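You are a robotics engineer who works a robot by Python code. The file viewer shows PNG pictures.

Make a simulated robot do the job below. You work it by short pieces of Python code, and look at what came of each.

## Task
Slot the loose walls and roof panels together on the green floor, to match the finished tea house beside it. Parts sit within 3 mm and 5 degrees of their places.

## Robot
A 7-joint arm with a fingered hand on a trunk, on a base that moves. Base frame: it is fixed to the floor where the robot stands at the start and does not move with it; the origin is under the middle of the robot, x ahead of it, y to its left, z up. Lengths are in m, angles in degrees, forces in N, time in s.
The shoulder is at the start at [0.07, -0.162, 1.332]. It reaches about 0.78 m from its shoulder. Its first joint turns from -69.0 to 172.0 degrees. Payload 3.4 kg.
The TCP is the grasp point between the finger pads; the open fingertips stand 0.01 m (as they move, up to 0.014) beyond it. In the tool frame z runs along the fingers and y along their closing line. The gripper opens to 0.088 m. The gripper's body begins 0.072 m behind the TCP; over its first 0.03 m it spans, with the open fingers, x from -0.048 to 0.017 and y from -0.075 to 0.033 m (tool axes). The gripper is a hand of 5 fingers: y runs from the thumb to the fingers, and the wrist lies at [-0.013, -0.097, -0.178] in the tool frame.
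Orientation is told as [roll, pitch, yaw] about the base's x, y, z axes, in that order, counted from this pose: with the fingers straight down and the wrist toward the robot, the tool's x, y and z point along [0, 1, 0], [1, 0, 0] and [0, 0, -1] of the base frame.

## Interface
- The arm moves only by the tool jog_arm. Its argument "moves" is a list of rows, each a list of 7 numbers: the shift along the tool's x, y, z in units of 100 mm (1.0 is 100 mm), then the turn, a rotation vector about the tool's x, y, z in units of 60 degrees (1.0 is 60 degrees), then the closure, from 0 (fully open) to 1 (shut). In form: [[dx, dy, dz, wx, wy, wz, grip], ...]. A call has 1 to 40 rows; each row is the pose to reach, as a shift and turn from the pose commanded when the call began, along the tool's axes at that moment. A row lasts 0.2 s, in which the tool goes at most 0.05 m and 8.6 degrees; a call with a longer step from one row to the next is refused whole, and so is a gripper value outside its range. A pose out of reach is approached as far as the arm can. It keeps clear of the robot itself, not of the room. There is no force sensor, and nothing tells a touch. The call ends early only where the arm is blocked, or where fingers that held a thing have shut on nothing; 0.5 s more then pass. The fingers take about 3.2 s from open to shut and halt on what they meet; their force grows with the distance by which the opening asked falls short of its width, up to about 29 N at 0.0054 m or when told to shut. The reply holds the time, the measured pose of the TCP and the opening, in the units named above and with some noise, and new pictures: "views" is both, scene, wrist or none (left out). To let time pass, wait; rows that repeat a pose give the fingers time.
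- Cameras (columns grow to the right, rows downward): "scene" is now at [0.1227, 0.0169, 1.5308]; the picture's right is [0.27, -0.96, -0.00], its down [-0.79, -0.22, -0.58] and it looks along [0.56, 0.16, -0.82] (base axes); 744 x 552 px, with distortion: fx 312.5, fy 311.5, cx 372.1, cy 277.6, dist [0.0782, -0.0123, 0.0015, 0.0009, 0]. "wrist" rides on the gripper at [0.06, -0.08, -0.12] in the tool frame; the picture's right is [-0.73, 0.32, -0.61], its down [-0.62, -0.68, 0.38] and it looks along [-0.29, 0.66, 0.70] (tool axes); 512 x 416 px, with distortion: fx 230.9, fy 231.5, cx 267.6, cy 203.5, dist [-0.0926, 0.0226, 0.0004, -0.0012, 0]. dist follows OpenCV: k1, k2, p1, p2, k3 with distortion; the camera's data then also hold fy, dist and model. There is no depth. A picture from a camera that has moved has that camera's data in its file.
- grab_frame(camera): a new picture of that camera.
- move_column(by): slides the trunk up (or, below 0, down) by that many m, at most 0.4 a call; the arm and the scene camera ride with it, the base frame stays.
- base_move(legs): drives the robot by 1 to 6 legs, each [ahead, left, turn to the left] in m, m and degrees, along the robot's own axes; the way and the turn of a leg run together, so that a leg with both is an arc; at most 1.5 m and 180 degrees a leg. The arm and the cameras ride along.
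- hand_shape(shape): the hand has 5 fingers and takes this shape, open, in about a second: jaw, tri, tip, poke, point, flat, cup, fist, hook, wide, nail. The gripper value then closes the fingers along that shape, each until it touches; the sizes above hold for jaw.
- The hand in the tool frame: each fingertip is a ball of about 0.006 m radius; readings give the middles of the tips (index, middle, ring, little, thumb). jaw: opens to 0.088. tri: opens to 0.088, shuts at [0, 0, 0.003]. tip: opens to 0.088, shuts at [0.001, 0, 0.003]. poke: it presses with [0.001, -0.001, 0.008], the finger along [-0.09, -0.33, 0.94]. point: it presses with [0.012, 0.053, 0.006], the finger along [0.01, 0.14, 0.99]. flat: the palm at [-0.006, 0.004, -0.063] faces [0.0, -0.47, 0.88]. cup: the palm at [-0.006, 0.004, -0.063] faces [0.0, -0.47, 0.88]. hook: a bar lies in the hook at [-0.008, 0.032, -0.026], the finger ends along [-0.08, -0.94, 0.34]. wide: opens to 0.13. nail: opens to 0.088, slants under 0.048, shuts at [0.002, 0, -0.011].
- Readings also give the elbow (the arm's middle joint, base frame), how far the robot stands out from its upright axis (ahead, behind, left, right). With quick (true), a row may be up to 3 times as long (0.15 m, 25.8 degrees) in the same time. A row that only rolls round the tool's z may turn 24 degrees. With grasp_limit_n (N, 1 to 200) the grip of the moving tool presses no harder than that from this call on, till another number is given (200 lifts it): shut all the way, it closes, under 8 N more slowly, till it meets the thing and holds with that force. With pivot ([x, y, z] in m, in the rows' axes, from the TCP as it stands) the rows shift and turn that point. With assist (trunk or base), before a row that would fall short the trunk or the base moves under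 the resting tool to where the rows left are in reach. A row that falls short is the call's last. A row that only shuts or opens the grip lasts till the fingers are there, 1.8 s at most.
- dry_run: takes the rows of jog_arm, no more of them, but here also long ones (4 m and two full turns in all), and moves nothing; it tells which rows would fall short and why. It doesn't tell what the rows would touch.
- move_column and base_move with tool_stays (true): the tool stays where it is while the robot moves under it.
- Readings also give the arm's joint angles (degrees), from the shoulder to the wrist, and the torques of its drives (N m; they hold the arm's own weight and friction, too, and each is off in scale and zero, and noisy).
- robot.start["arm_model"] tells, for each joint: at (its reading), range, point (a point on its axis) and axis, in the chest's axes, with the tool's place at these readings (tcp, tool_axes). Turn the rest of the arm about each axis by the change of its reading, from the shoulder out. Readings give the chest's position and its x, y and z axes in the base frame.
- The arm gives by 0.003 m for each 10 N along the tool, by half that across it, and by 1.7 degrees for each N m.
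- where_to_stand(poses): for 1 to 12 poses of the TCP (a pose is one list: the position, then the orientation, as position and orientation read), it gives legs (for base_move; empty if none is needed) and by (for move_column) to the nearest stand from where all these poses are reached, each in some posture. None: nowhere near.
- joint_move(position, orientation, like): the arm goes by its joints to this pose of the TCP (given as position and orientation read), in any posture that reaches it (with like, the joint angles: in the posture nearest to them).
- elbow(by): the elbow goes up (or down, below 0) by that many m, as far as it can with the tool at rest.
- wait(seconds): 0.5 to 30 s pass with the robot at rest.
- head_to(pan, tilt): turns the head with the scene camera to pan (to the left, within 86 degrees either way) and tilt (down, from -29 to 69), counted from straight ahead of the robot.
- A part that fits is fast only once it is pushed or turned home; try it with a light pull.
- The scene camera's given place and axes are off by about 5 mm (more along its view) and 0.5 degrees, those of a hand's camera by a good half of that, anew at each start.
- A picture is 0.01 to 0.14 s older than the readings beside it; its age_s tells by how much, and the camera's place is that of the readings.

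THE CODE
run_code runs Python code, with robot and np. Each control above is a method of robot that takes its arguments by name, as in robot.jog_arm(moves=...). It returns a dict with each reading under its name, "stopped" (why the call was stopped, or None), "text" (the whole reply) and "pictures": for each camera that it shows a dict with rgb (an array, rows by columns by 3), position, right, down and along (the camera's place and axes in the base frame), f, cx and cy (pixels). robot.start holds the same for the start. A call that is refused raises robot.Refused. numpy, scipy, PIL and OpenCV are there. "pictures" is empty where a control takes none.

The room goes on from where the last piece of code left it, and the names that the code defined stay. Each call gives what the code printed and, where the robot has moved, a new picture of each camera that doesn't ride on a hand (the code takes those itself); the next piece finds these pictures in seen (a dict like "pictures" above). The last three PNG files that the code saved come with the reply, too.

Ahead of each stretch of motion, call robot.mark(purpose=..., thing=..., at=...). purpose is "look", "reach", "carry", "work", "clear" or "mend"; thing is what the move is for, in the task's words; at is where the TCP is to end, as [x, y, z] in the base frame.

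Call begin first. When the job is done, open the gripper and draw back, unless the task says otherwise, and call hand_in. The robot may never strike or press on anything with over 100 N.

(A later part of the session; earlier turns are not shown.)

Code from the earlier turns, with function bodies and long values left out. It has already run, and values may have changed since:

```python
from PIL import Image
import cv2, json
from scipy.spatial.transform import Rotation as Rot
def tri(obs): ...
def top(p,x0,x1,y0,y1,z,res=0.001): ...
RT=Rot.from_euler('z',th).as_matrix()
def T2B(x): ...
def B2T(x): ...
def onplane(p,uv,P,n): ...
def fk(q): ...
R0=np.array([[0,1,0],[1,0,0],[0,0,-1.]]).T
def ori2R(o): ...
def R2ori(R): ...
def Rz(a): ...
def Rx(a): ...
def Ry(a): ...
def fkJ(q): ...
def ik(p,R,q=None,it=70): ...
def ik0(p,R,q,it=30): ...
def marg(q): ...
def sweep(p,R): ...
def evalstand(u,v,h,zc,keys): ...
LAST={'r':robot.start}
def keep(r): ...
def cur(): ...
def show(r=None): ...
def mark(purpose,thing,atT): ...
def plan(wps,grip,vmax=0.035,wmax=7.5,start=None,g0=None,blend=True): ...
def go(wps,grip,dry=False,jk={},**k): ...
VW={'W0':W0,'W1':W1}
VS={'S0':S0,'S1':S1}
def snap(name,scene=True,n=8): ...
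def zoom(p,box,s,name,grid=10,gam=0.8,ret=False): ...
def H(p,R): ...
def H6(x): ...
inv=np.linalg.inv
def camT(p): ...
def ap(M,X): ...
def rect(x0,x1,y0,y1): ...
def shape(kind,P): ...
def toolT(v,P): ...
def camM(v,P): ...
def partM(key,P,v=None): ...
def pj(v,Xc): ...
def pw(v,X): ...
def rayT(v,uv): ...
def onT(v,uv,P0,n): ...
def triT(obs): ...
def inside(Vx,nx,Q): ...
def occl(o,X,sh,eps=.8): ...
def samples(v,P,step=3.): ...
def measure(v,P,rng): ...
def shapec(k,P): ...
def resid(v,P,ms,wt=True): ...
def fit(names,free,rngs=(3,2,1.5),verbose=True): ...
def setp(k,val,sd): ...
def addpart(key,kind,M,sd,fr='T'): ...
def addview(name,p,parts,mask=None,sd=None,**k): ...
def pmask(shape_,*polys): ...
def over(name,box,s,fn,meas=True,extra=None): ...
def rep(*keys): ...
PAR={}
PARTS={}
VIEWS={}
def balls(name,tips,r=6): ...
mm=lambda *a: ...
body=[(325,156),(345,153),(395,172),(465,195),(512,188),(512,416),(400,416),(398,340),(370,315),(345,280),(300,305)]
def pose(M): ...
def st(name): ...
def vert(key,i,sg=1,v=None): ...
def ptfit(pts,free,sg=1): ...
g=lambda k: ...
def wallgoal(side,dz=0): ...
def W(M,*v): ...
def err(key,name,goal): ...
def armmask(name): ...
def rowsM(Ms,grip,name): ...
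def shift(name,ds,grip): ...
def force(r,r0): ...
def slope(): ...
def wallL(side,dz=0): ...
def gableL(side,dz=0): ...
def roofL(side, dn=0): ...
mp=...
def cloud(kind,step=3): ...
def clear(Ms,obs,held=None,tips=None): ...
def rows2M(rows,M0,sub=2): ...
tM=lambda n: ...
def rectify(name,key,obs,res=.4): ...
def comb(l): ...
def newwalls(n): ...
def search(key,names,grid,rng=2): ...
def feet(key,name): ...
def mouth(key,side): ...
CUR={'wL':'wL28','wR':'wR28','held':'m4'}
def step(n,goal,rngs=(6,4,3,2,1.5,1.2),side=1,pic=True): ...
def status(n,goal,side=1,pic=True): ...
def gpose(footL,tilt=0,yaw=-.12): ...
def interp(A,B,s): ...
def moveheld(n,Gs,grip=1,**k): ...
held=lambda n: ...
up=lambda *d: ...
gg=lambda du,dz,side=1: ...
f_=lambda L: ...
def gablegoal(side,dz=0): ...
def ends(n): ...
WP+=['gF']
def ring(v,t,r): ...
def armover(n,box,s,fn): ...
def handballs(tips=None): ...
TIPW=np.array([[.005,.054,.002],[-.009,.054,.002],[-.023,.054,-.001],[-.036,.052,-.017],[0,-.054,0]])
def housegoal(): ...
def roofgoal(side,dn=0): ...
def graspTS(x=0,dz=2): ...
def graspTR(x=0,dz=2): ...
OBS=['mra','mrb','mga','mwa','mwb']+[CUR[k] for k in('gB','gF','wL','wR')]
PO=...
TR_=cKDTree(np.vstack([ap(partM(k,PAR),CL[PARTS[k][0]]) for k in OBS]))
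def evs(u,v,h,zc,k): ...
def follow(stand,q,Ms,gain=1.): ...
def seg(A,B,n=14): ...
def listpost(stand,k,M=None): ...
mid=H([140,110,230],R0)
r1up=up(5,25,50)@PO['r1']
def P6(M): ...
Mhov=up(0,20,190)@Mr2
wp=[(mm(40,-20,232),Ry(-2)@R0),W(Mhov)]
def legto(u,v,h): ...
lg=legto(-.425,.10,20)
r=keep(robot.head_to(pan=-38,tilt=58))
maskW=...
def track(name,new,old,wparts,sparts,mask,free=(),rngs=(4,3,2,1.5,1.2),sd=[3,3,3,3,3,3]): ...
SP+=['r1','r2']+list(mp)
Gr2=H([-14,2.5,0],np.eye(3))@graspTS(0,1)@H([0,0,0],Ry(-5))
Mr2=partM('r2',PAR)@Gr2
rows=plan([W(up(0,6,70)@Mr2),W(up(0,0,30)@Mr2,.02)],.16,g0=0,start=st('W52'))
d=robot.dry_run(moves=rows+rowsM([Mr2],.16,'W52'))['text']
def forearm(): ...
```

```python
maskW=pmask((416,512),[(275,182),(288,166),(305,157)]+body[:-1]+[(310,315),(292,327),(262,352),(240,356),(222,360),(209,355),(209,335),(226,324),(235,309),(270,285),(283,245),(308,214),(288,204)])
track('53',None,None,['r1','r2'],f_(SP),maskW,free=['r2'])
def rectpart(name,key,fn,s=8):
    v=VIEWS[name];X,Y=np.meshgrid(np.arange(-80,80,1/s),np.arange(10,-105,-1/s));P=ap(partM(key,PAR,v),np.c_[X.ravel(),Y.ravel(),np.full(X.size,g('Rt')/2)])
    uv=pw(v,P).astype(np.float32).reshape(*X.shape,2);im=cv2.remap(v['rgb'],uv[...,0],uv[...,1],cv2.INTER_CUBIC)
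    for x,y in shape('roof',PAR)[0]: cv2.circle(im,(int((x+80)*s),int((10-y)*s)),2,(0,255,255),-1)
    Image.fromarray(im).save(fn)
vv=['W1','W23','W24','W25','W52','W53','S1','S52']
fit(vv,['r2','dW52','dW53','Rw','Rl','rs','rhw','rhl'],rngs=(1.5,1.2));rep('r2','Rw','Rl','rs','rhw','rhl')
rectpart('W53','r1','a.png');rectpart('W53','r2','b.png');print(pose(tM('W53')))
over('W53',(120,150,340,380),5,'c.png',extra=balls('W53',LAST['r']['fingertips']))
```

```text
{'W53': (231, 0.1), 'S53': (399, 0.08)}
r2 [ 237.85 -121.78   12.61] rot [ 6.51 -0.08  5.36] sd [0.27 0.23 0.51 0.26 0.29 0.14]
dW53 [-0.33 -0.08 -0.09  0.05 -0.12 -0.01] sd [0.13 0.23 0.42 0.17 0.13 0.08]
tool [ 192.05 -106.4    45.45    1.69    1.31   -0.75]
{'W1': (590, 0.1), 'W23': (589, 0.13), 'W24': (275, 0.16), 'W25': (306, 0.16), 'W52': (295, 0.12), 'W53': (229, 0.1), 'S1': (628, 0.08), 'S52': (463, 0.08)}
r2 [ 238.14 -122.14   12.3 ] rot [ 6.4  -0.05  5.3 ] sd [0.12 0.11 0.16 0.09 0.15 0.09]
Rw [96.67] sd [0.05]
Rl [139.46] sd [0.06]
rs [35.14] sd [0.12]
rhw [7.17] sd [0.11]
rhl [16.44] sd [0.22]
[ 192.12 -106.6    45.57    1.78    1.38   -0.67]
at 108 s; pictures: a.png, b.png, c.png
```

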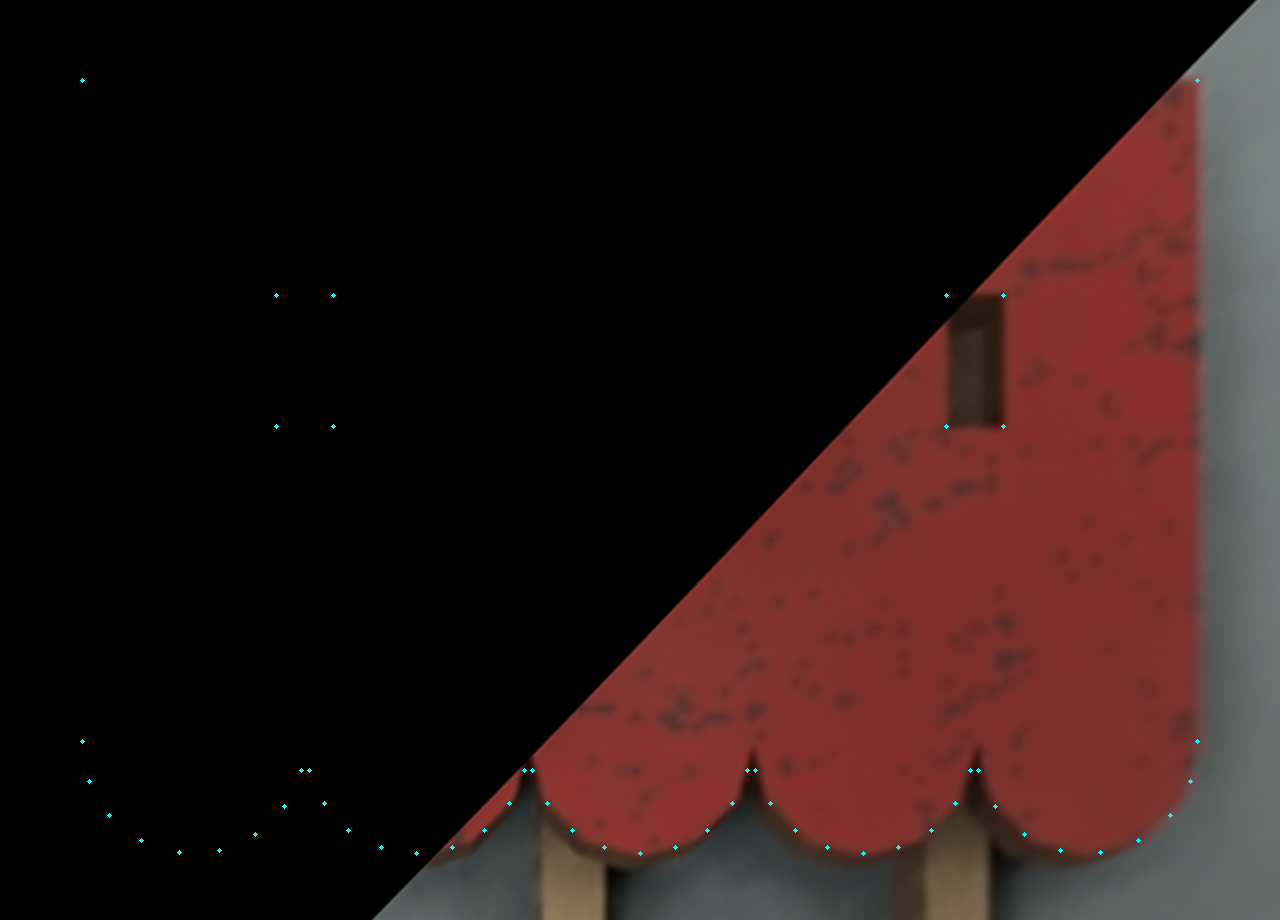

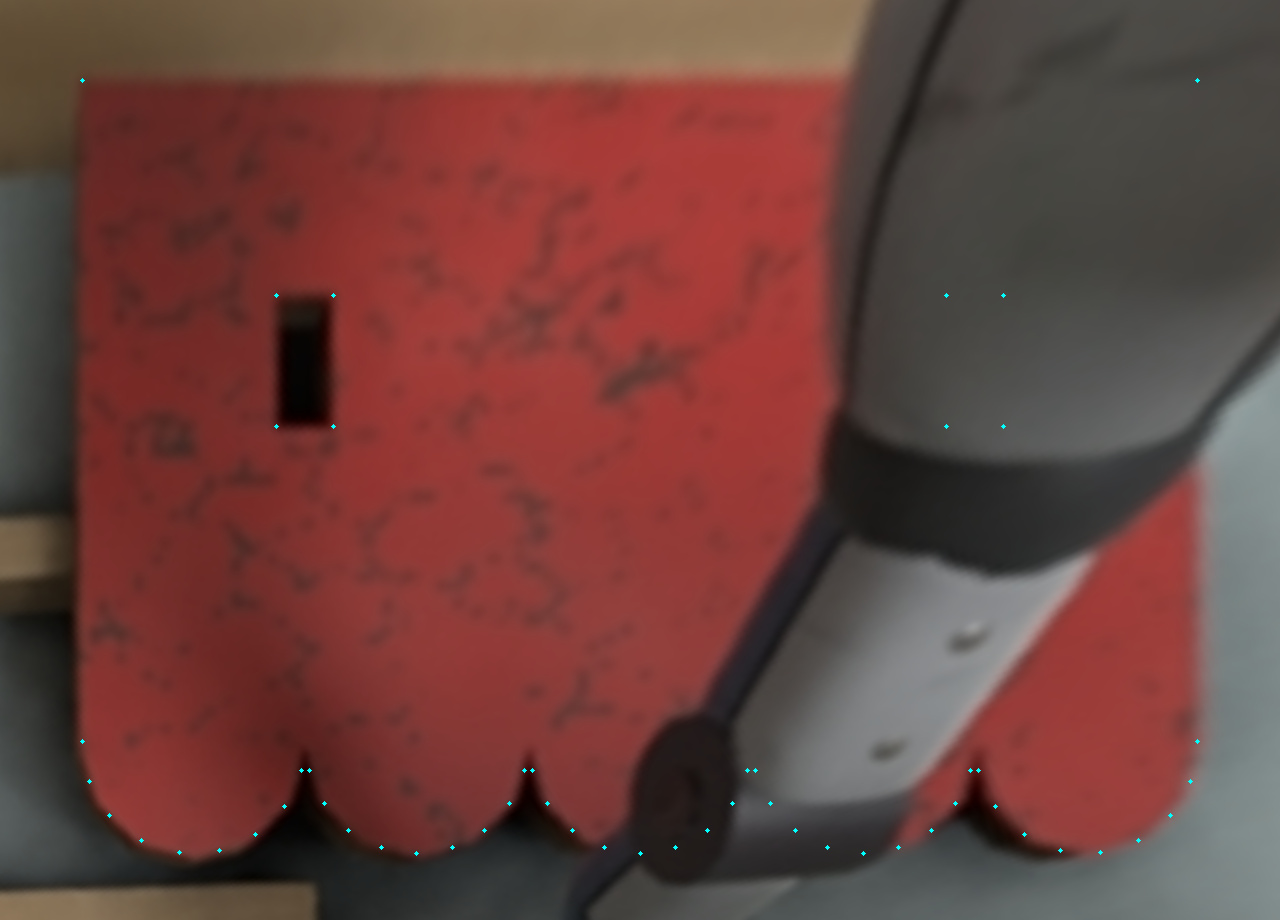

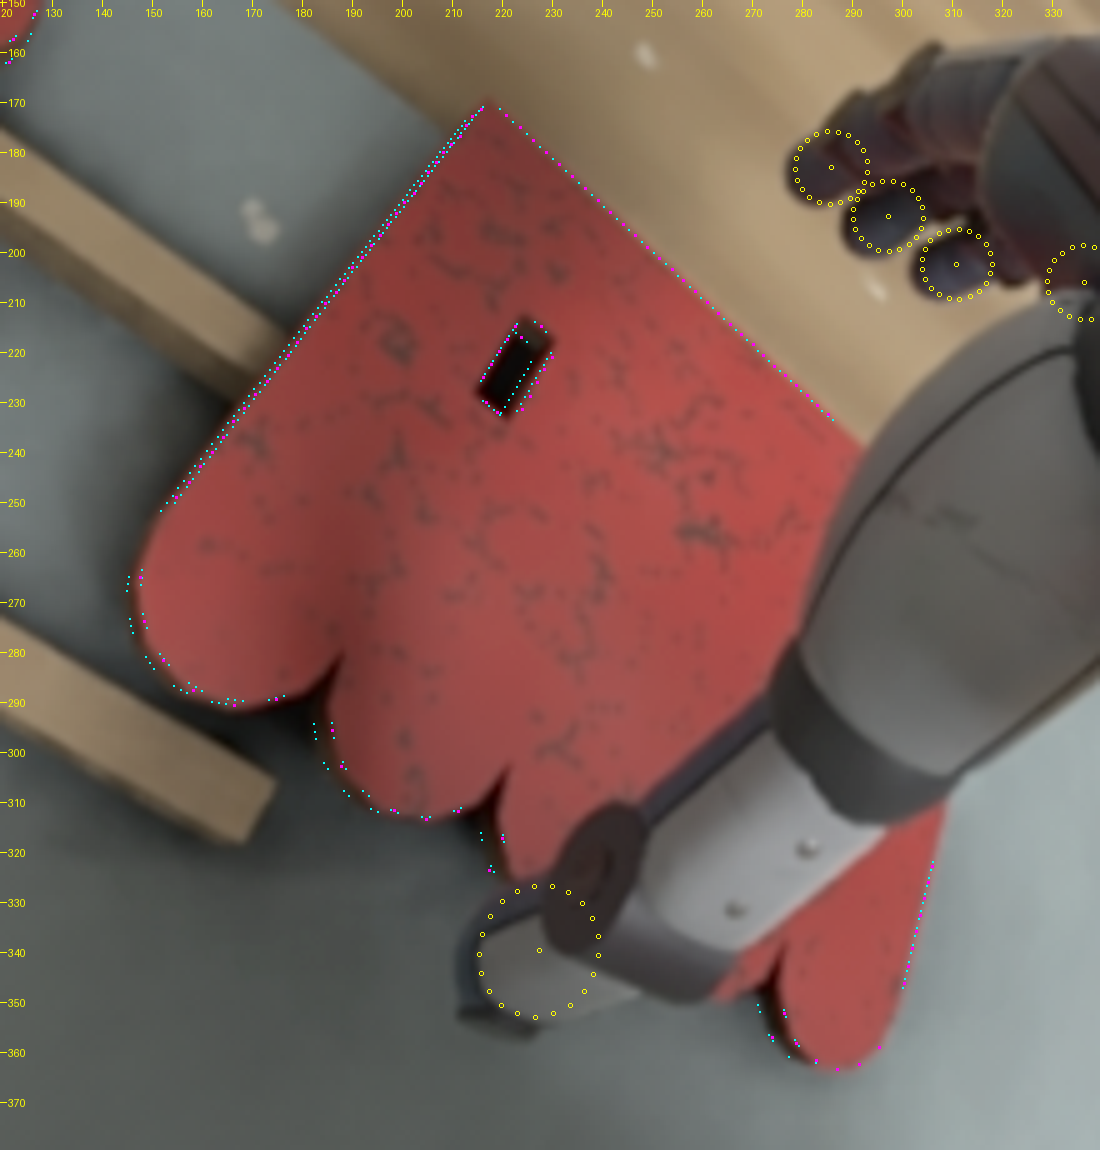

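```python
Gr2=H([-14,2,0],np.eye(3))@graspTS(0,-1)@H([0,0,0],Ry(-5));Mr2=partM('r2',PAR)@Gr2;print(pose(Mr2));clear([Mr2],OBS,tips=TIPW)
rows=plan([W(Mr2)],.16,start=st('W53'),vmax=.012)
r=keep(robot.jog_arm(moves=rows));show();forearm();F=force(r,VW['W53']['rd']);print(F)
snap('54');track('54',None,None,['r1','r2'],f_(SP),maskW);print((inv(Mr2)@tM('W54'))[:3,3])
D=inv(tM('W54'))@Mr2
if np.abs(D[:3,3]).max()<2:
    r=keep(robot.jog_arm(moves=[[0,0,0,0,0,0,1]]));show();print(r['fingertips'])
    snap('55')
    addpart('p0','roof',inv(tM('W54'))@partM('r2',PAR),[3]*6,'tool')
    maskR=pmask((416,512),[(266,188),(284,170),(305,160)]+body[:-1]+[(308,312),(290,322),(262,342),(240,345),(222,348),(210,340),(211,320),(226,308),(234,293),(266,276),(283,240),(296,222),(276,208)])
    track('55','H55','p0',['r1'],[k for k in f_(SP) if k!='r2'],maskR);CUR['held']='H55'
    print('tips in panel',ap(inv(partM('H55',PAR)),np.array(r['fingertips'])*1000).round(1))
    over('W55',(120,130,360,380),5,'c.png',extra=balls('W55',LAST['r']['fingertips']))
```

```text
[ 191.98 -107.57   13.12    1.39    0.32   -0.67]
{'mra': (32, 'wrist', 0), 'mrb': (12, 'flange', 0), 'mga': (29, 'wrist', 0), 'mwb': (32, 'flange', 0)}
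t 109.6 T [ 0.1919 -0.1083  0.0145] ori [ 1.5  0.  -0.6] gap 0.1096 q [56.3, 50.1, -111.0, 58.0, 23.4, -17.1, 97.2] tau [9.5, 4.97, 3.46, -1.6, -0.32, 0.0, 0.03] chest [0.1934, 0.193, 1.2892]
elbow [ -65. -179.  393.] forearm clearance 15.0
[-1.8 -0.5  2.1]
{'W54': (240, 0.1), 'S54': (344, 0.08)}
dW54 [ 0.49  0.46 -0.4   0.3   0.07 -0.08] sd [0.04 0.08 0.07 0.09 0.04 0.04]
tool [ 192.62 -107.72   13.62    1.48    0.36   -0.5 ]
[-0.1328  0.6457 -0.5019]
t 111.2 T [ 0.1919 -0.1082  0.0158] ori [ 1.5  0.1 -0.7] gap 0.0861 q [56.6, 50.3, -111.3, 58.3, 23.8, -17.2, 97.0] tau [9.43, 3.65, 2.28, -1.96, -0.19, 0.09, -0.05] chest [0.1935, 0.1939, 1.2886]
[[0.0052, 0.0503, 0.002], [-0.009, 0.0474, 0.0045], [-0.0234, 0.0484, -0.0002], [-0.0361, 0.0433, -0.0128], [-0.0006, -0.0527, -0.0011]]
{'W55': (249, 0.1), 'S55': (344, 0.08)}
H55 [-14.43  41.91  -0.15] rot [-1.84 -0.44  1.06] sd [0.11 0.11 0.16 0.18 0.13 0.08]
dW55 [ 1.65 -0.2   0.29  0.03 -0.11 -0.08] sd [0.15 0.27 0.42 0.16 0.12 0.09]
tool [ 191.44 -107.78   15.31    1.43    0.25   -0.58]
tips in panel [[-19.6   7.9  -4. ]
 [ -5.2   5.2  -5.2]
 [  8.8   6.7   0.5]
 [ 20.6   2.3  14.2]
 [-12.1 -94.8   3.1]]
at 111 s; pictures: scene, w54.png, w55.png, c.png
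```

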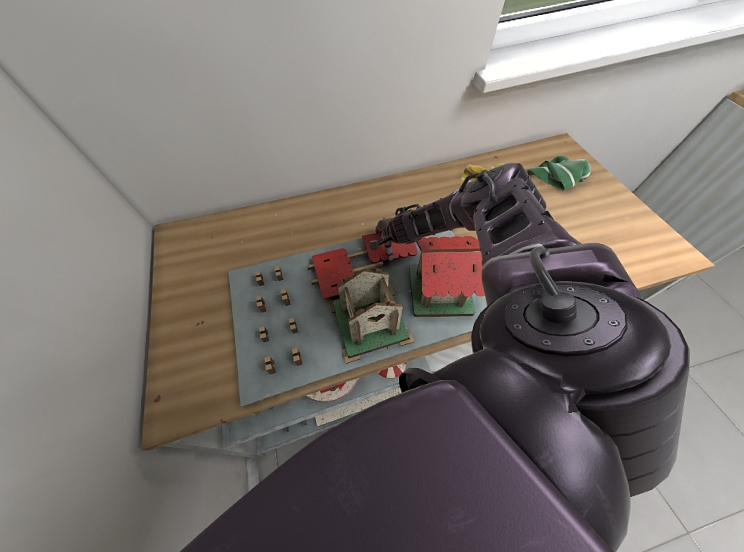

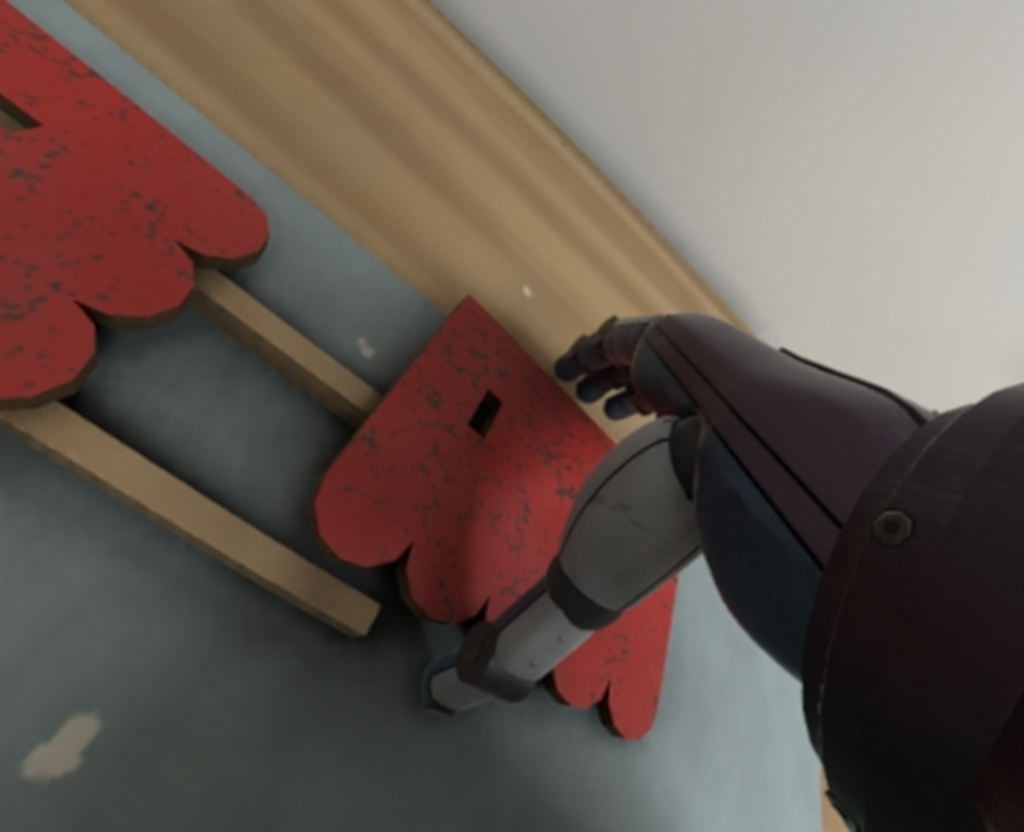

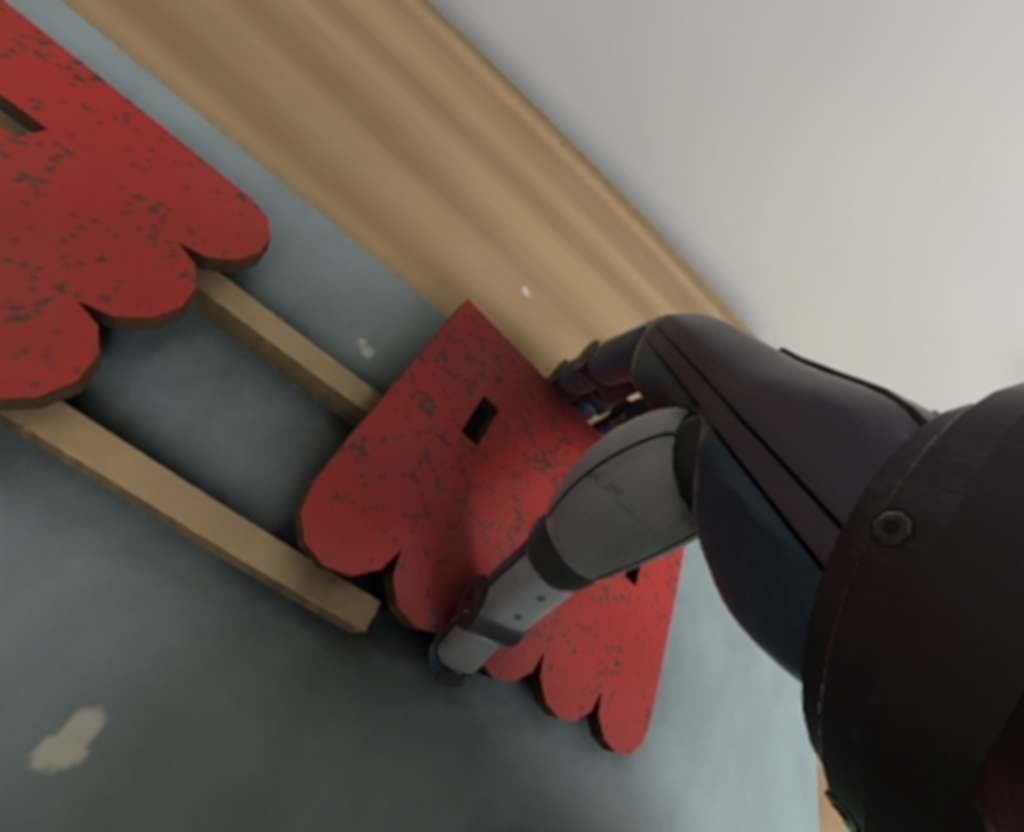

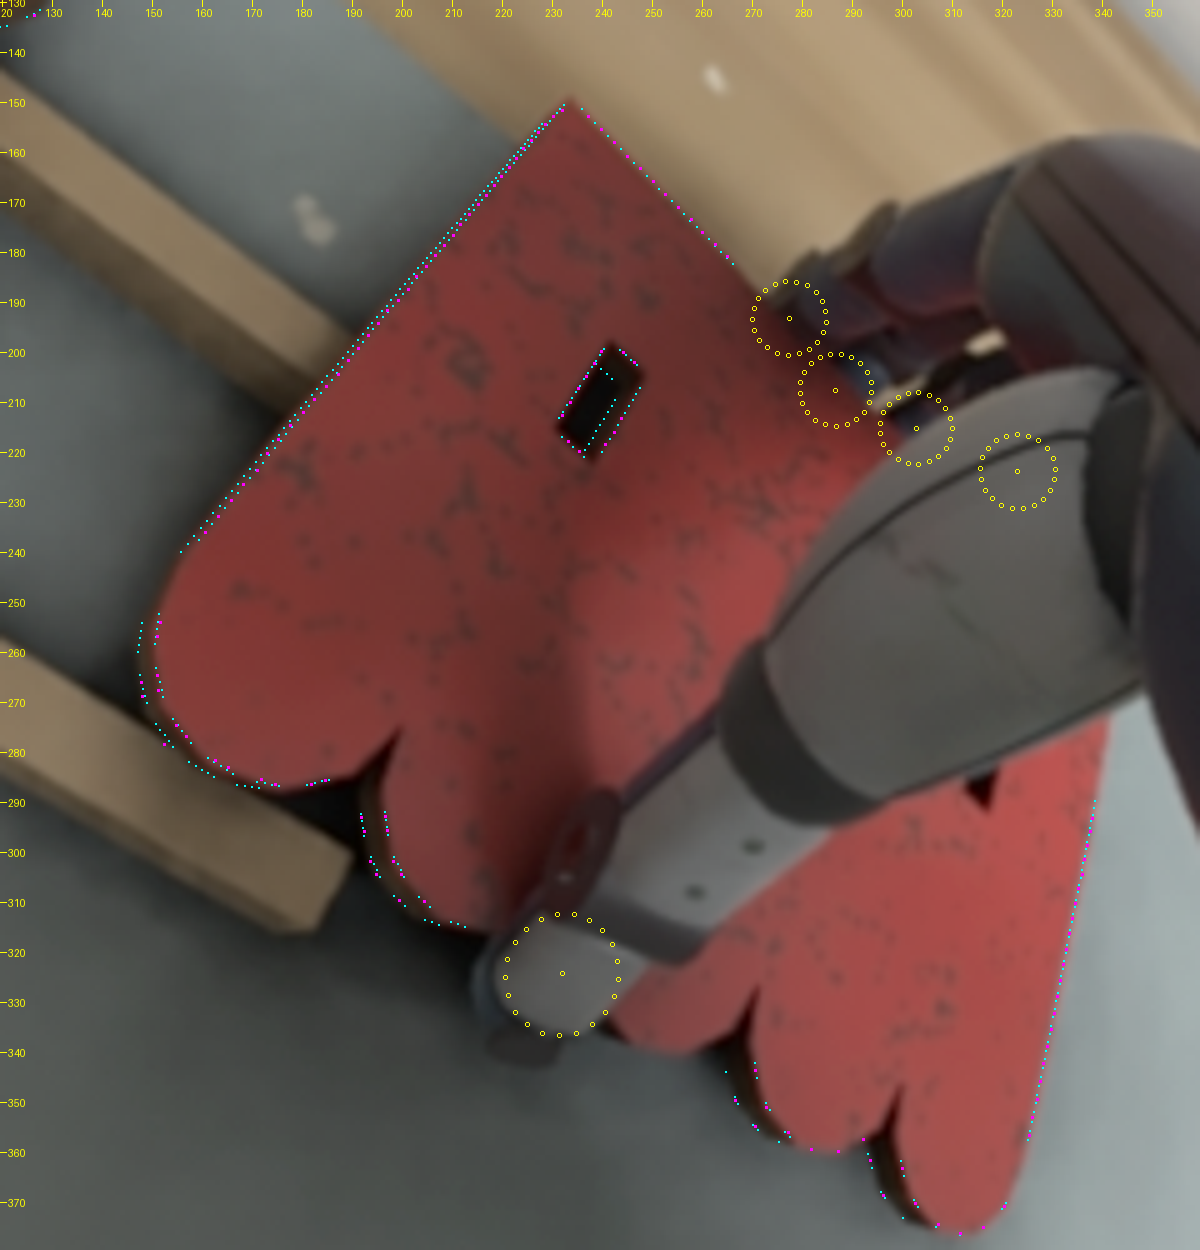

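```python
mark('carry','first roof panel',PO['RR'][:3,3]/1000)
r=keep(robot.jog_arm(moves=shift('W55',[[0,0,3],[0,0,8],[0,1,14]],1)));show();print(r['fingertips'])
WP.remove('r2');SP.remove('r2')
def rstep(n,goal=None,rngs=(5,4,3,2,1.5,1.2),free=()):
    snap(n);track(n,'H'+n,CUR['held'],f_(WP),f_(SP),maskR,rngs=rngs,free=free,sd=[4,4,4,4,6,4]);CUR['held']='H'+n
    print('tips in panel',ap(inv(partM('H'+n,PAR)),np.array(LAST['r']['fingertips'])*1000).round(1).tolist())
    if goal is not None:
        D=inv(goal)@held(n);hs=np.array([[s*g('ws')/2,-g('rs'),-g('Rt')/2] for s in(-1,1)])
        print('holes err (along ridge, up slope, normal)',(ap(D,hs)-hs).round(2).tolist(),'rot',Rot.from_matrix(D[:3,:3]).as_rotvec(degrees=True).round(2))
rstep('56')
over('W56',(120,130,360,380),4,'c.png',extra=balls('W56',LAST['r']['fingertips']))
```

```text
t 112.3 T [ 0.1921 -0.1071  0.0276] ori [ 1.5  0.  -0.6] gap 0.0882 q [59.7, 51.9, -114.0, 62.2, 23.3, -18.9, 98.6] tau [10.83, 4.21, 3.13, -2.14, -0.2, 0.15, -0.08] chest [0.1924, 0.1947, 1.2889]
[[0.0052, 0.0503, 0.002], [-0.0091, 0.0465, 0.0046], [-0.0234, 0.0484, -0.0002], [-0.0361, 0.0433, -0.0128], [0.0, -0.0522, 0.0012]]
{'W56': (253, 0.1), 'S56': (356, 0.08)}
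H56 [-14.33  41.9    0.28] rot [-0.03  0.89 -0.  ] sd [0.11 0.11 0.15 0.18 0.12 0.08]
dW56 [ 1.42 -0.73  0.46  0.08 -0.09 -0.11] sd [0.13 0.29 0.45 0.17 0.13 0.09]
tool [ 192.45 -106.42   28.04    1.41    0.25   -0.5 ]
tips in panel [[-19.4, 7.9, -3.8], [-4.9, 4.3, -5.0], [8.9, 6.7, 1.1], [20.4, 2.3, 15.0], [-12.4, -94.4, 1.0]]
at 112 s; pictures: scene, w56.png, c.png
```

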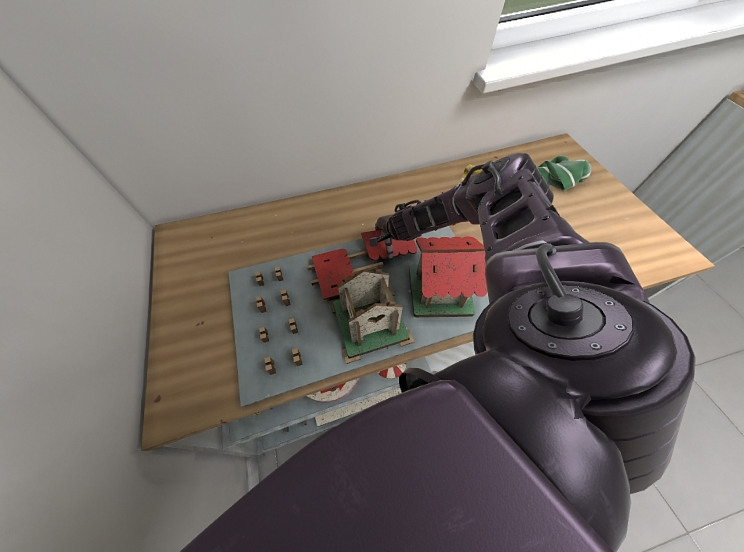

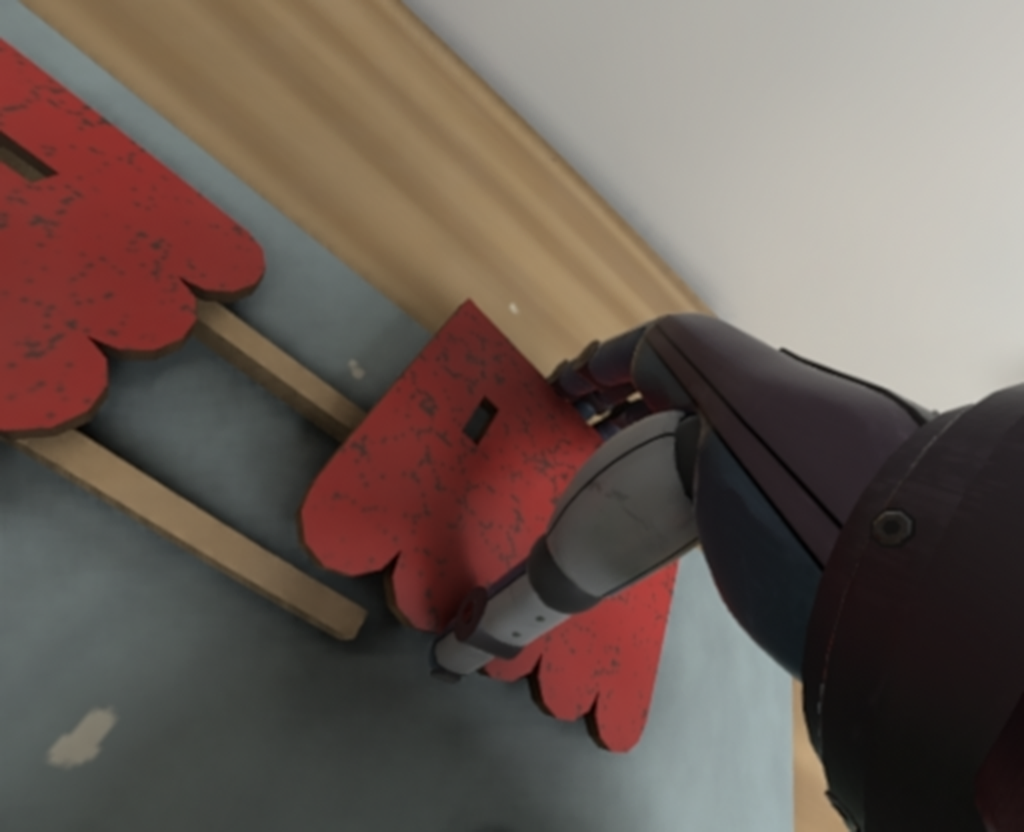

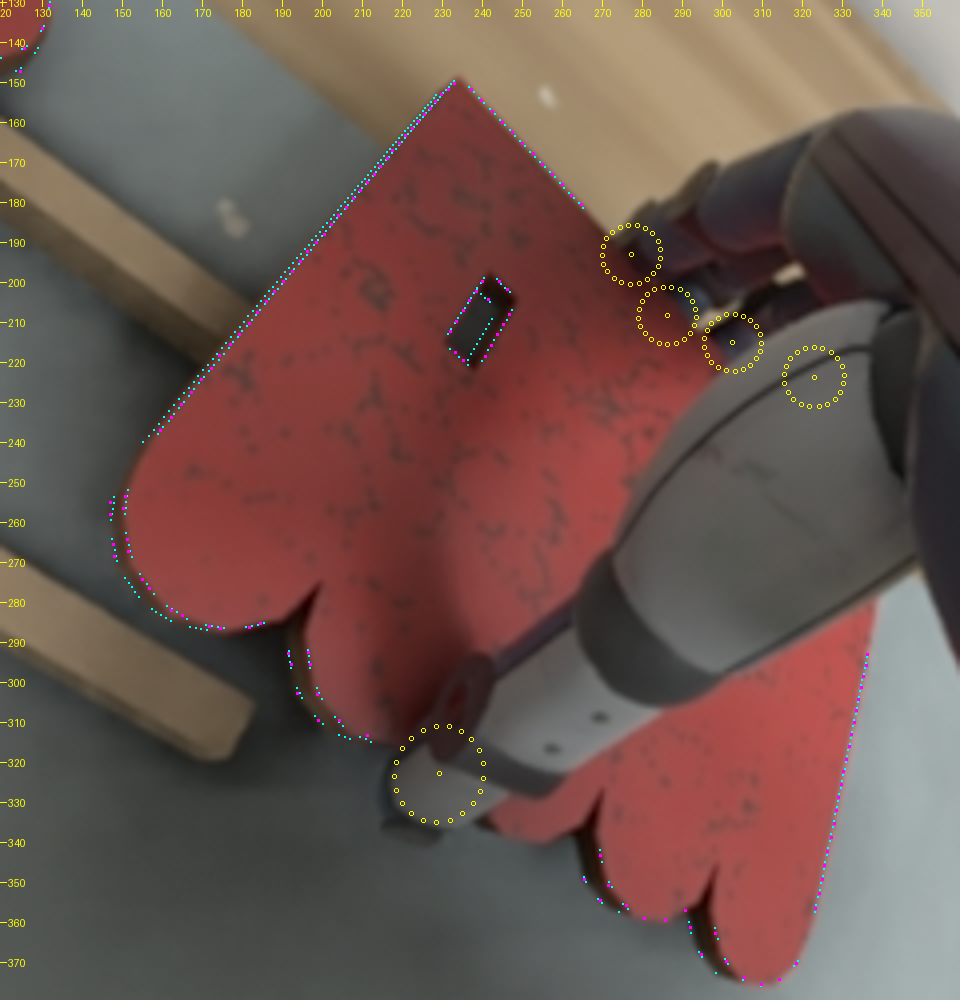

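```python
Hi=inv(partM('H56',PAR));Tg=roofgoal(-1,20)@Hi;print(pose(Tg))
M0=tM('W56')
wp=[W(up(0,25,100)@M0,.03),(mm(165,-70,215),Rx(6)@Rz(28)@R0,.03),W(up(30,0,12)@roofgoal(-1,62)@Hi@H([0,0,0],Rz(5)),.03),W(roofgoal(-1,45)@Hi,.02),W(Tg,.012)]
rows=plan(wp,1,start=st('W56'),wmax=6.5);print(len(rows));clear(rows2M(rows,M0),OBS+['r1'],'H56')
print(robot.dry_run(moves=rows+rowsM([roofgoal(-1,-2)@Hi],1,'W56'))['text'])
c=B2T(LAST['r']['chest position']);stand=(c[0],c[1],19.8,c[2]+.765)
for m,cl,q in follow(stand,np.array(LAST['r']['joint angles']),rows2M(rows,M0,1)): print(round(m),round(cl),q.round())
```

```text
[-28.09 -45.79 166.57  -5.68 -33.11  90.25]
23
{'mra': (13, 'held', 37), 'mrb': (14, 'held', 36), 'mga': (32, 'f4', 38), 'mwa': (33, 'f4', 42), 'mwb': (40, 'flange', 0), 'gB50': (10, 'held', 46), 'gF50': (9, 'held', 46), 'wR50': (27, 'held', 46)}
every row is in reach
fingertips at the last pose, as now bent (base frame): [[0.594, 0.2, 0.938], [0.608, 0.201, 0.936], [0.621, 0.202, 0.941], [0.635, 0.193, 0.951], [0.618, 0.117, 0.884]]
34 26 [  59.   51. -113.   61.   26.  -18.   96.]
35 38 [  61.   54. -112.   65.   28.  -20.   93.]
35 61 [  65.   57. -112.   72.   31.  -25.   89.]
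36 85 [  68.   60. -111.   79.   34.  -30.   85.]
35 109 [  73.   62. -112.   84.   37.  -34.   82.]
36 124 [  75.   66. -111.   88.   41.  -31.   73.]
35 138 [  78.   69. -112.   90.   47.  -27.   62.]
37 154 [  79.   72. -110.   92.   57.  -25.   47.]
36 170 [  83.   74. -111.   94.   70.  -24.   30.]
37 175 [  83.   77. -110.   96.   81.  -21.   15.]
36 167 [  81.   80. -111.   98.   93.  -17.   -2.]
39 158 [  77.   83. -108.   99.  114.  -14.  -29.]
26 149 [ 63.  85. -95. 100. 138. -15. -57.]
7 141 [ 46.  87. -80. 100. 157. -19. -82.]
-7 132 [  33.   88.  -69.  100.  171.  -24. -100.]
-15 123 [  21.   88.  -60.   99.  179.  -30. -113.]
-12 115 [  28.   89.  -70.   98. -176.  -36. -122.]
-10 107 [  35.   89.  -79.   97. -174.  -43. -130.]
-9 97 [  42.   89.  -89.   96. -173.  -49. -135.]
-8 88 [  49.   88.  -98.   96. -172.  -50. -141.]
-7 78 [  56.   87. -108.   97. -171.  -50. -146.]
-4 69 [  63.   86. -118.   97. -168.  -49. -150.]
0 61 [  70.   83. -127.   96. -164.  -49. -154.]
2 56 [  71.   82. -129.   96. -162.  -49. -156.]
at 112 s; pictures: scene
```

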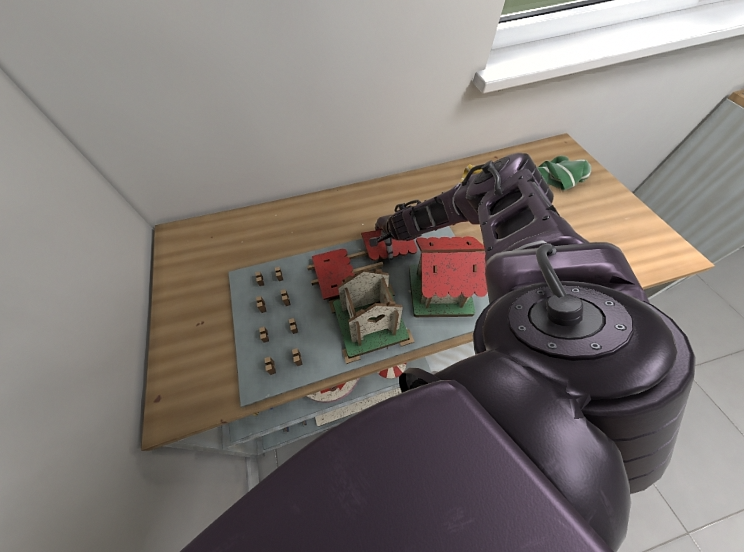

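```python
r=go([W(up(0,25,100)@M0,.03)],1,start=st('W56'))
rstep('57')
dP=np.abs(PAR['H57']);print(dP)
Hi=inv(partM('H57',PAR));Tg=roofgoal(-1,20)@Hi;M0=tM('W57')
wp=[(mm(165,-55,220),Rx(6)@Rz(28)@R0,.03),W(up(30,8,50)@roofgoal(-1,30)@Hi@H([0,0,0],Rz(5)),.03),W(up(0,2,8)@roofgoal(-1,32)@Hi,.02),W(Tg,.012)]
rows=plan(wp,1,start=st('W57'),wmax=6.5);print(len(rows));clear(rows2M(rows,M0),OBS+['r1'],'H57')
d=robot.dry_run(moves=rows+rowsM([roofgoal(-1,-2)@Hi],1,'W57'))['text'];print(d)
if d.startswith('every') and dP[:3].max()<1 and dP[3:].max()<1.5:
    keep(robot.jog_arm(moves=rows));show();forearm()
    rstep('58',roofgoal(-1))
    over('W58',(20,60,400,416),3,'a.png',meas=False);over('S58',(320,230,460,370),7,'b.png',meas=False)
```

```text
t 113.8 T [ 0.1922 -0.0844  0.1293] ori [ 1.5  0.  -0.7] gap 0.0887 q [78.7, 61.5, -120.2, 85.2, 35.0, -32.8, 88.0] tau [10.44, 1.06, 4.35, -1.41, -0.33, 0.16, -0.04] chest [0.1923, 0.1946, 1.2888]
{'W57': (269, 0.1), 'S57': (422, 0.08)}
H57 [-14.23  42.08   0.41] rot [ 0.23  0.12 -0.59] sd [0.11 0.12 0.15 0.19 0.13 0.08]
dW57 [ 0.49  0.37  0.05  0.04 -0.21 -0.08] sd [0.25 0.34 0.23 0.14 0.1  0.06]
tool [192.18 -82.54 128.65   1.19   0.12  -0.58]
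tips in panel [[-19.3, 7.9, -3.7], [-4.7, 4.2, -4.8], [9.0, 6.4, 1.3], [20.5, 1.9, 15.2], [-12.5, -94.6, 2.1]]
[0.0954 0.1785 0.1346 0.2275 0.1186 0.593 ]
19
{'mra': (17, 'f4', 37), 'mrb': (30, 'held', 0), 'mga': (42, 'f4', 36), 'mwa': (36, 'f4', 37), 'gB50': (10, 'held', 38), 'gF50': (9, 'held', 38), 'wR50': (27, 'held', 38)}
every row is in reach
fingertips at the last pose, as now bent (base frame): [[0.594, 0.2, 0.939], [0.608, 0.202, 0.937], [0.622, 0.202, 0.942], [0.636, 0.193, 0.951], [0.618, 0.118, 0.884]]
t 120.3 T [-0.0274 -0.0461  0.1654] ori [ -5.4 -33.8  89.5] gap 0.0885 q [-26.9, 53.1, 9.0, 96.8, 129.8, -61.7, -102.7] tau [2.21, 7.58, 4.01, 1.53, 0.52, 0.05, 0.06] chest [0.1925, 0.1921, 1.2883]
elbow [-274. -286.  346.] forearm clearance 53.0
{'W58': (510, 0.14), 'S58': (294, 0.08)}
H58 [-14.37  41.46   0.6 ] rot [ 0.41 -0.53  0.32] sd [0.11 0.14 0.14 0.2  0.12 0.1 ]
dW58 [-0.38 -1.06  0.45 -0.11  0.08  0.  ] sd [0.09 0.03 0.13 0.02 0.05 0.04]
tool [-28.65 -45.51 166.14  -5.46 -33.85  89.62]
tips in panel [[-19.5, 8.5, -3.3], [-5.0, 4.9, -4.6], [8.4, 5.3, 1.5], [20.5, 2.5, 15.2], [-11.8, -94.9, 1.6]]
holes err (along ridge, up slope, normal) [[-0.25, -0.37, 19.3], [-0.25, -0.82, 20.09]] rot [ 0.08 -0.54 -0.31]
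at 120 s; pictures: scene, w58.png, a.png, b.png
```

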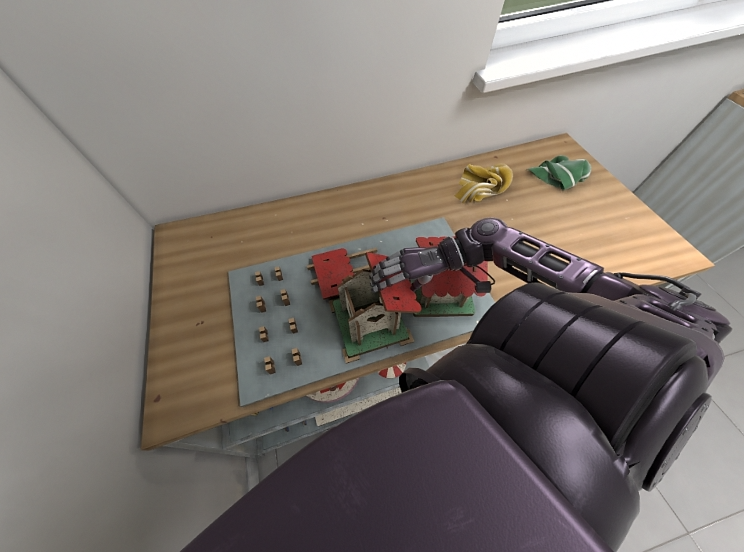

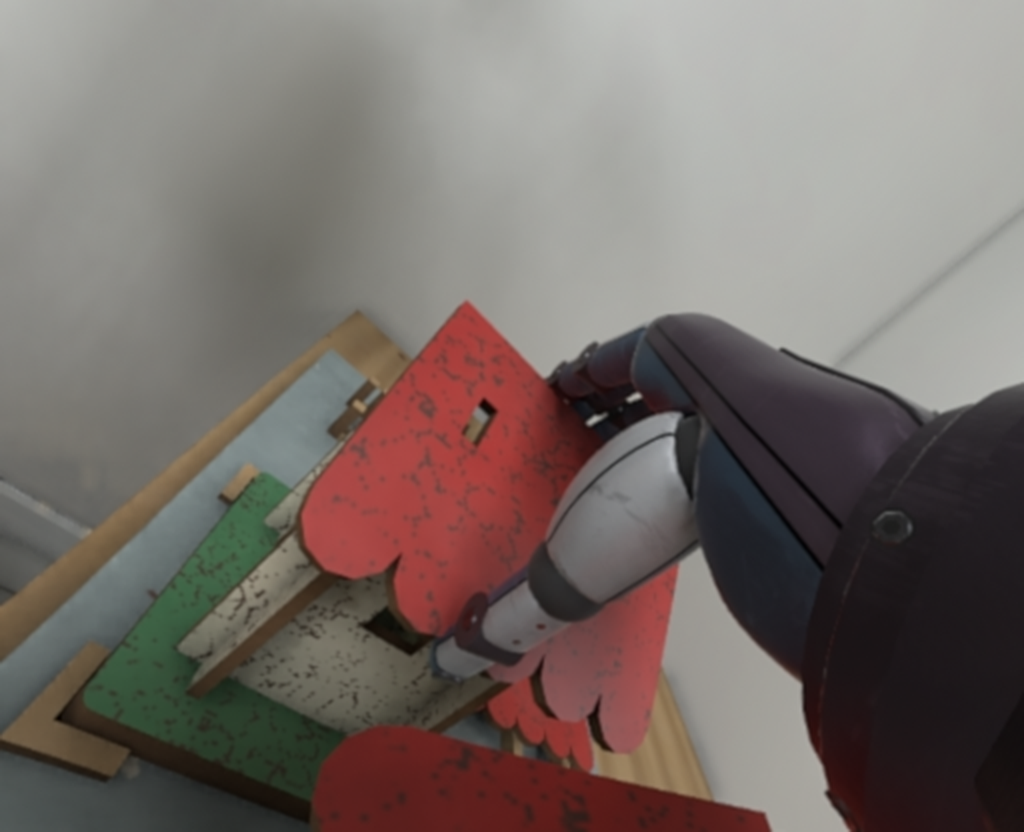

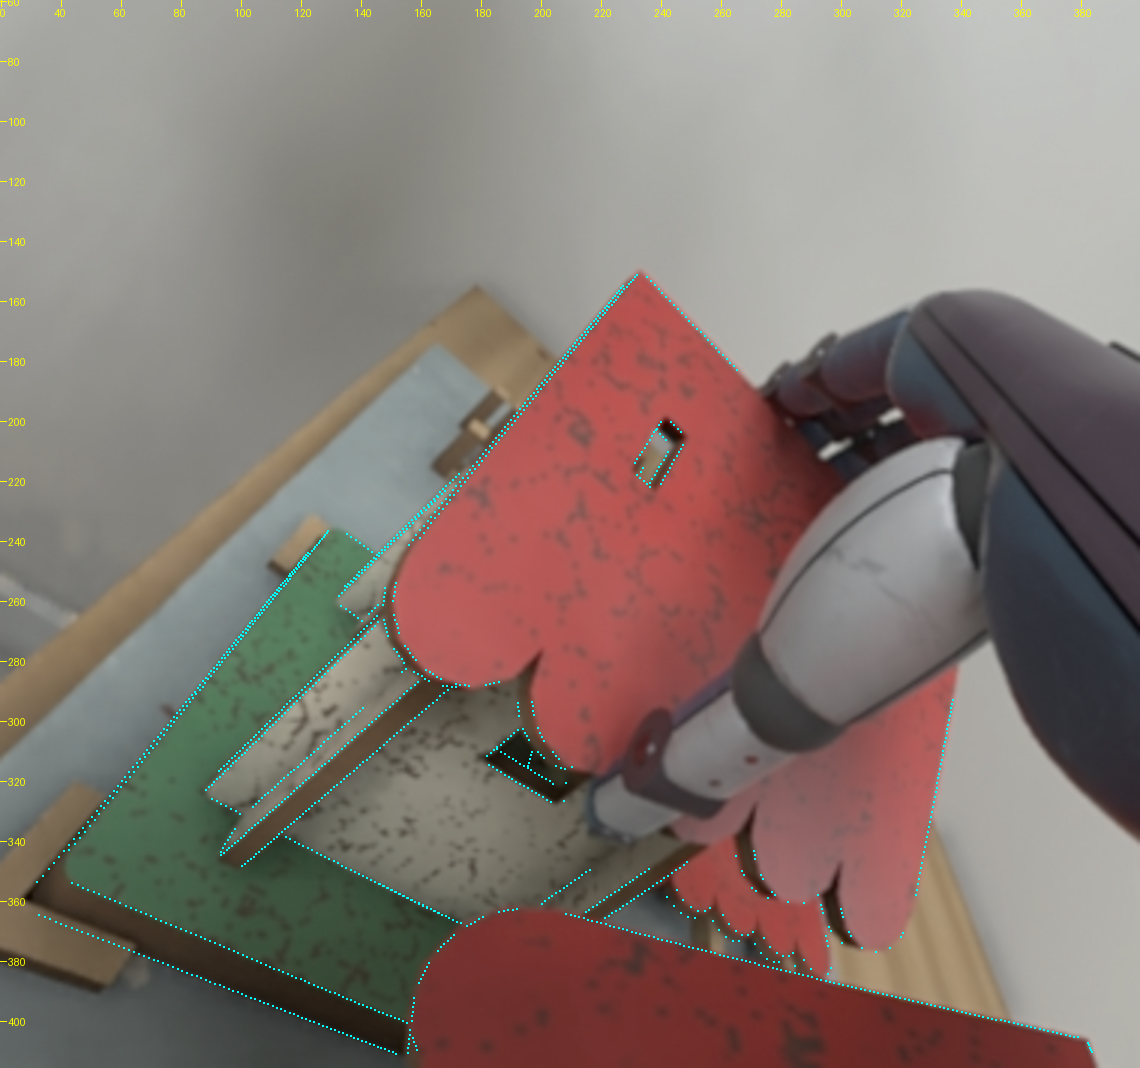

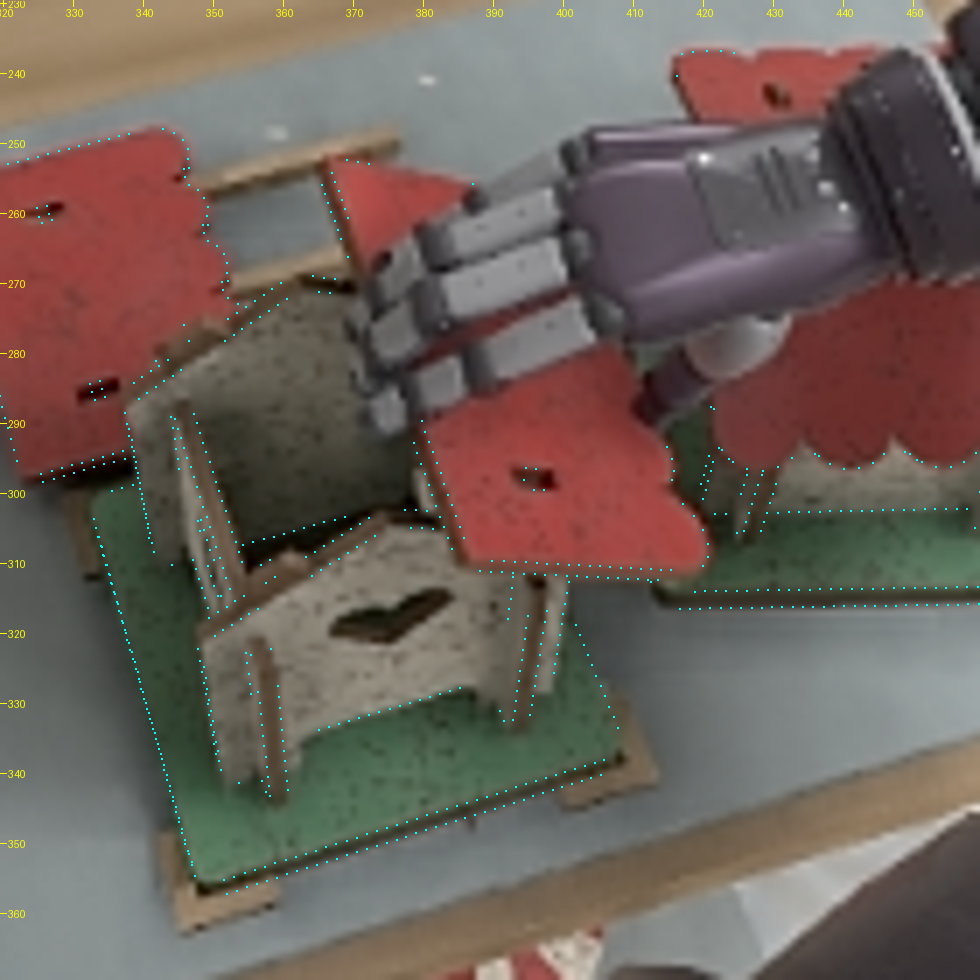

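```python
def roofgoal(side,dn=0):
    a=np.radians(slope());n=np.array([0,side*np.sin(a),np.cos(a)]);h=8
    loc=[-side*(g('gs')*np.cos(a)+h*np.sin(a)),g('Ga')-g('gs')*np.sin(a)+h*np.cos(a),0]
    tb=ap(partM(CUR['gB'],PAR),loc);tf=ap(partM(CUR['gF'],PAR),loc)
    x=-side*(tb-tf)/np.linalg.norm(tb-tf);n=n-x*(n@x);n/=np.linalg.norm(n);y=np.cross(n,x)
    return H((tb+tf)/2+y*g('rs')+n*(dn-h+g('Rt')/2),np.array([x,y,n]).T)
def herr(n,goal):
    D=inv(goal)@held(n);hs=np.array([[s*g('ws')/2,-g('rs'),-g('Rt')/2] for s in(-1,1)]);return (ap(D,hs)-hs).round(2)
print(herr('58',roofgoal(-1)))
moveheld('58',[roofgoal(-1,d) for d in(16.5,13.5,12)]);forearm()
rstep('59',roofgoal(-1))
zoom(VIEWS['W59'],(205,180,275,245),12,'a.png');over('W59',(205,180,275,245),12,'b.png',meas=False)
```

```text
[[-0.29  0.51 18.93]
 [-0.33 -1.83 20.03]]
t 121.3 T [-0.028  -0.0411  0.1612] ori [ -5.9 -33.6  91.3] gap 0.0885 q [-24.6, 52.6, 6.9, 95.5, 129.0, -62.8, -103.6] tau [1.63, 8.18, 4.56, 2.05, 0.67, -0.04, 0.01] chest [0.1926, 0.1922, 1.2883]
F [-0.3 -1.   1.6] [[0.0052, 0.0503, 0.002], [-0.0091, 0.0465, 0.0046], [-0.023, 0.0466, -0.0003], [-0.0361, 0.0433, -0.0128], [-0.0011, -0.0533, 0.0001]]
elbow [-271. -280.  344.] forearm clearance 49.0
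{'W59': (502, 0.15), 'S59': (292, 0.09)}
H59 [-14.39  41.48   0.65] rot [ 0.03 -0.02  0.03] sd [0.1  0.14 0.14 0.2  0.12 0.1 ]
dW59 [-0.1  -1.01  0.01 -0.13  0.13 -0.05] sd [0.09 0.03 0.19 0.02 0.05 0.04]
tool [-27.76 -40.58 160.17  -5.95 -33.74  91.37]
tips in panel [[-19.5, 8.4, -3.2], [-5.0, 4.8, -4.5], [8.4, 5.3, 1.6], [20.4, 2.5, 15.2], [-11.8, -95.0, 1.6]]
holes err (along ridge, up slope, normal) [[0.4, 0.45, 11.41], [0.4, 0.17, 11.8]] rot [-0.02 -0.26 -0.19]
at 121 s; pictures: scene, w59.png, a.png, b.png
```

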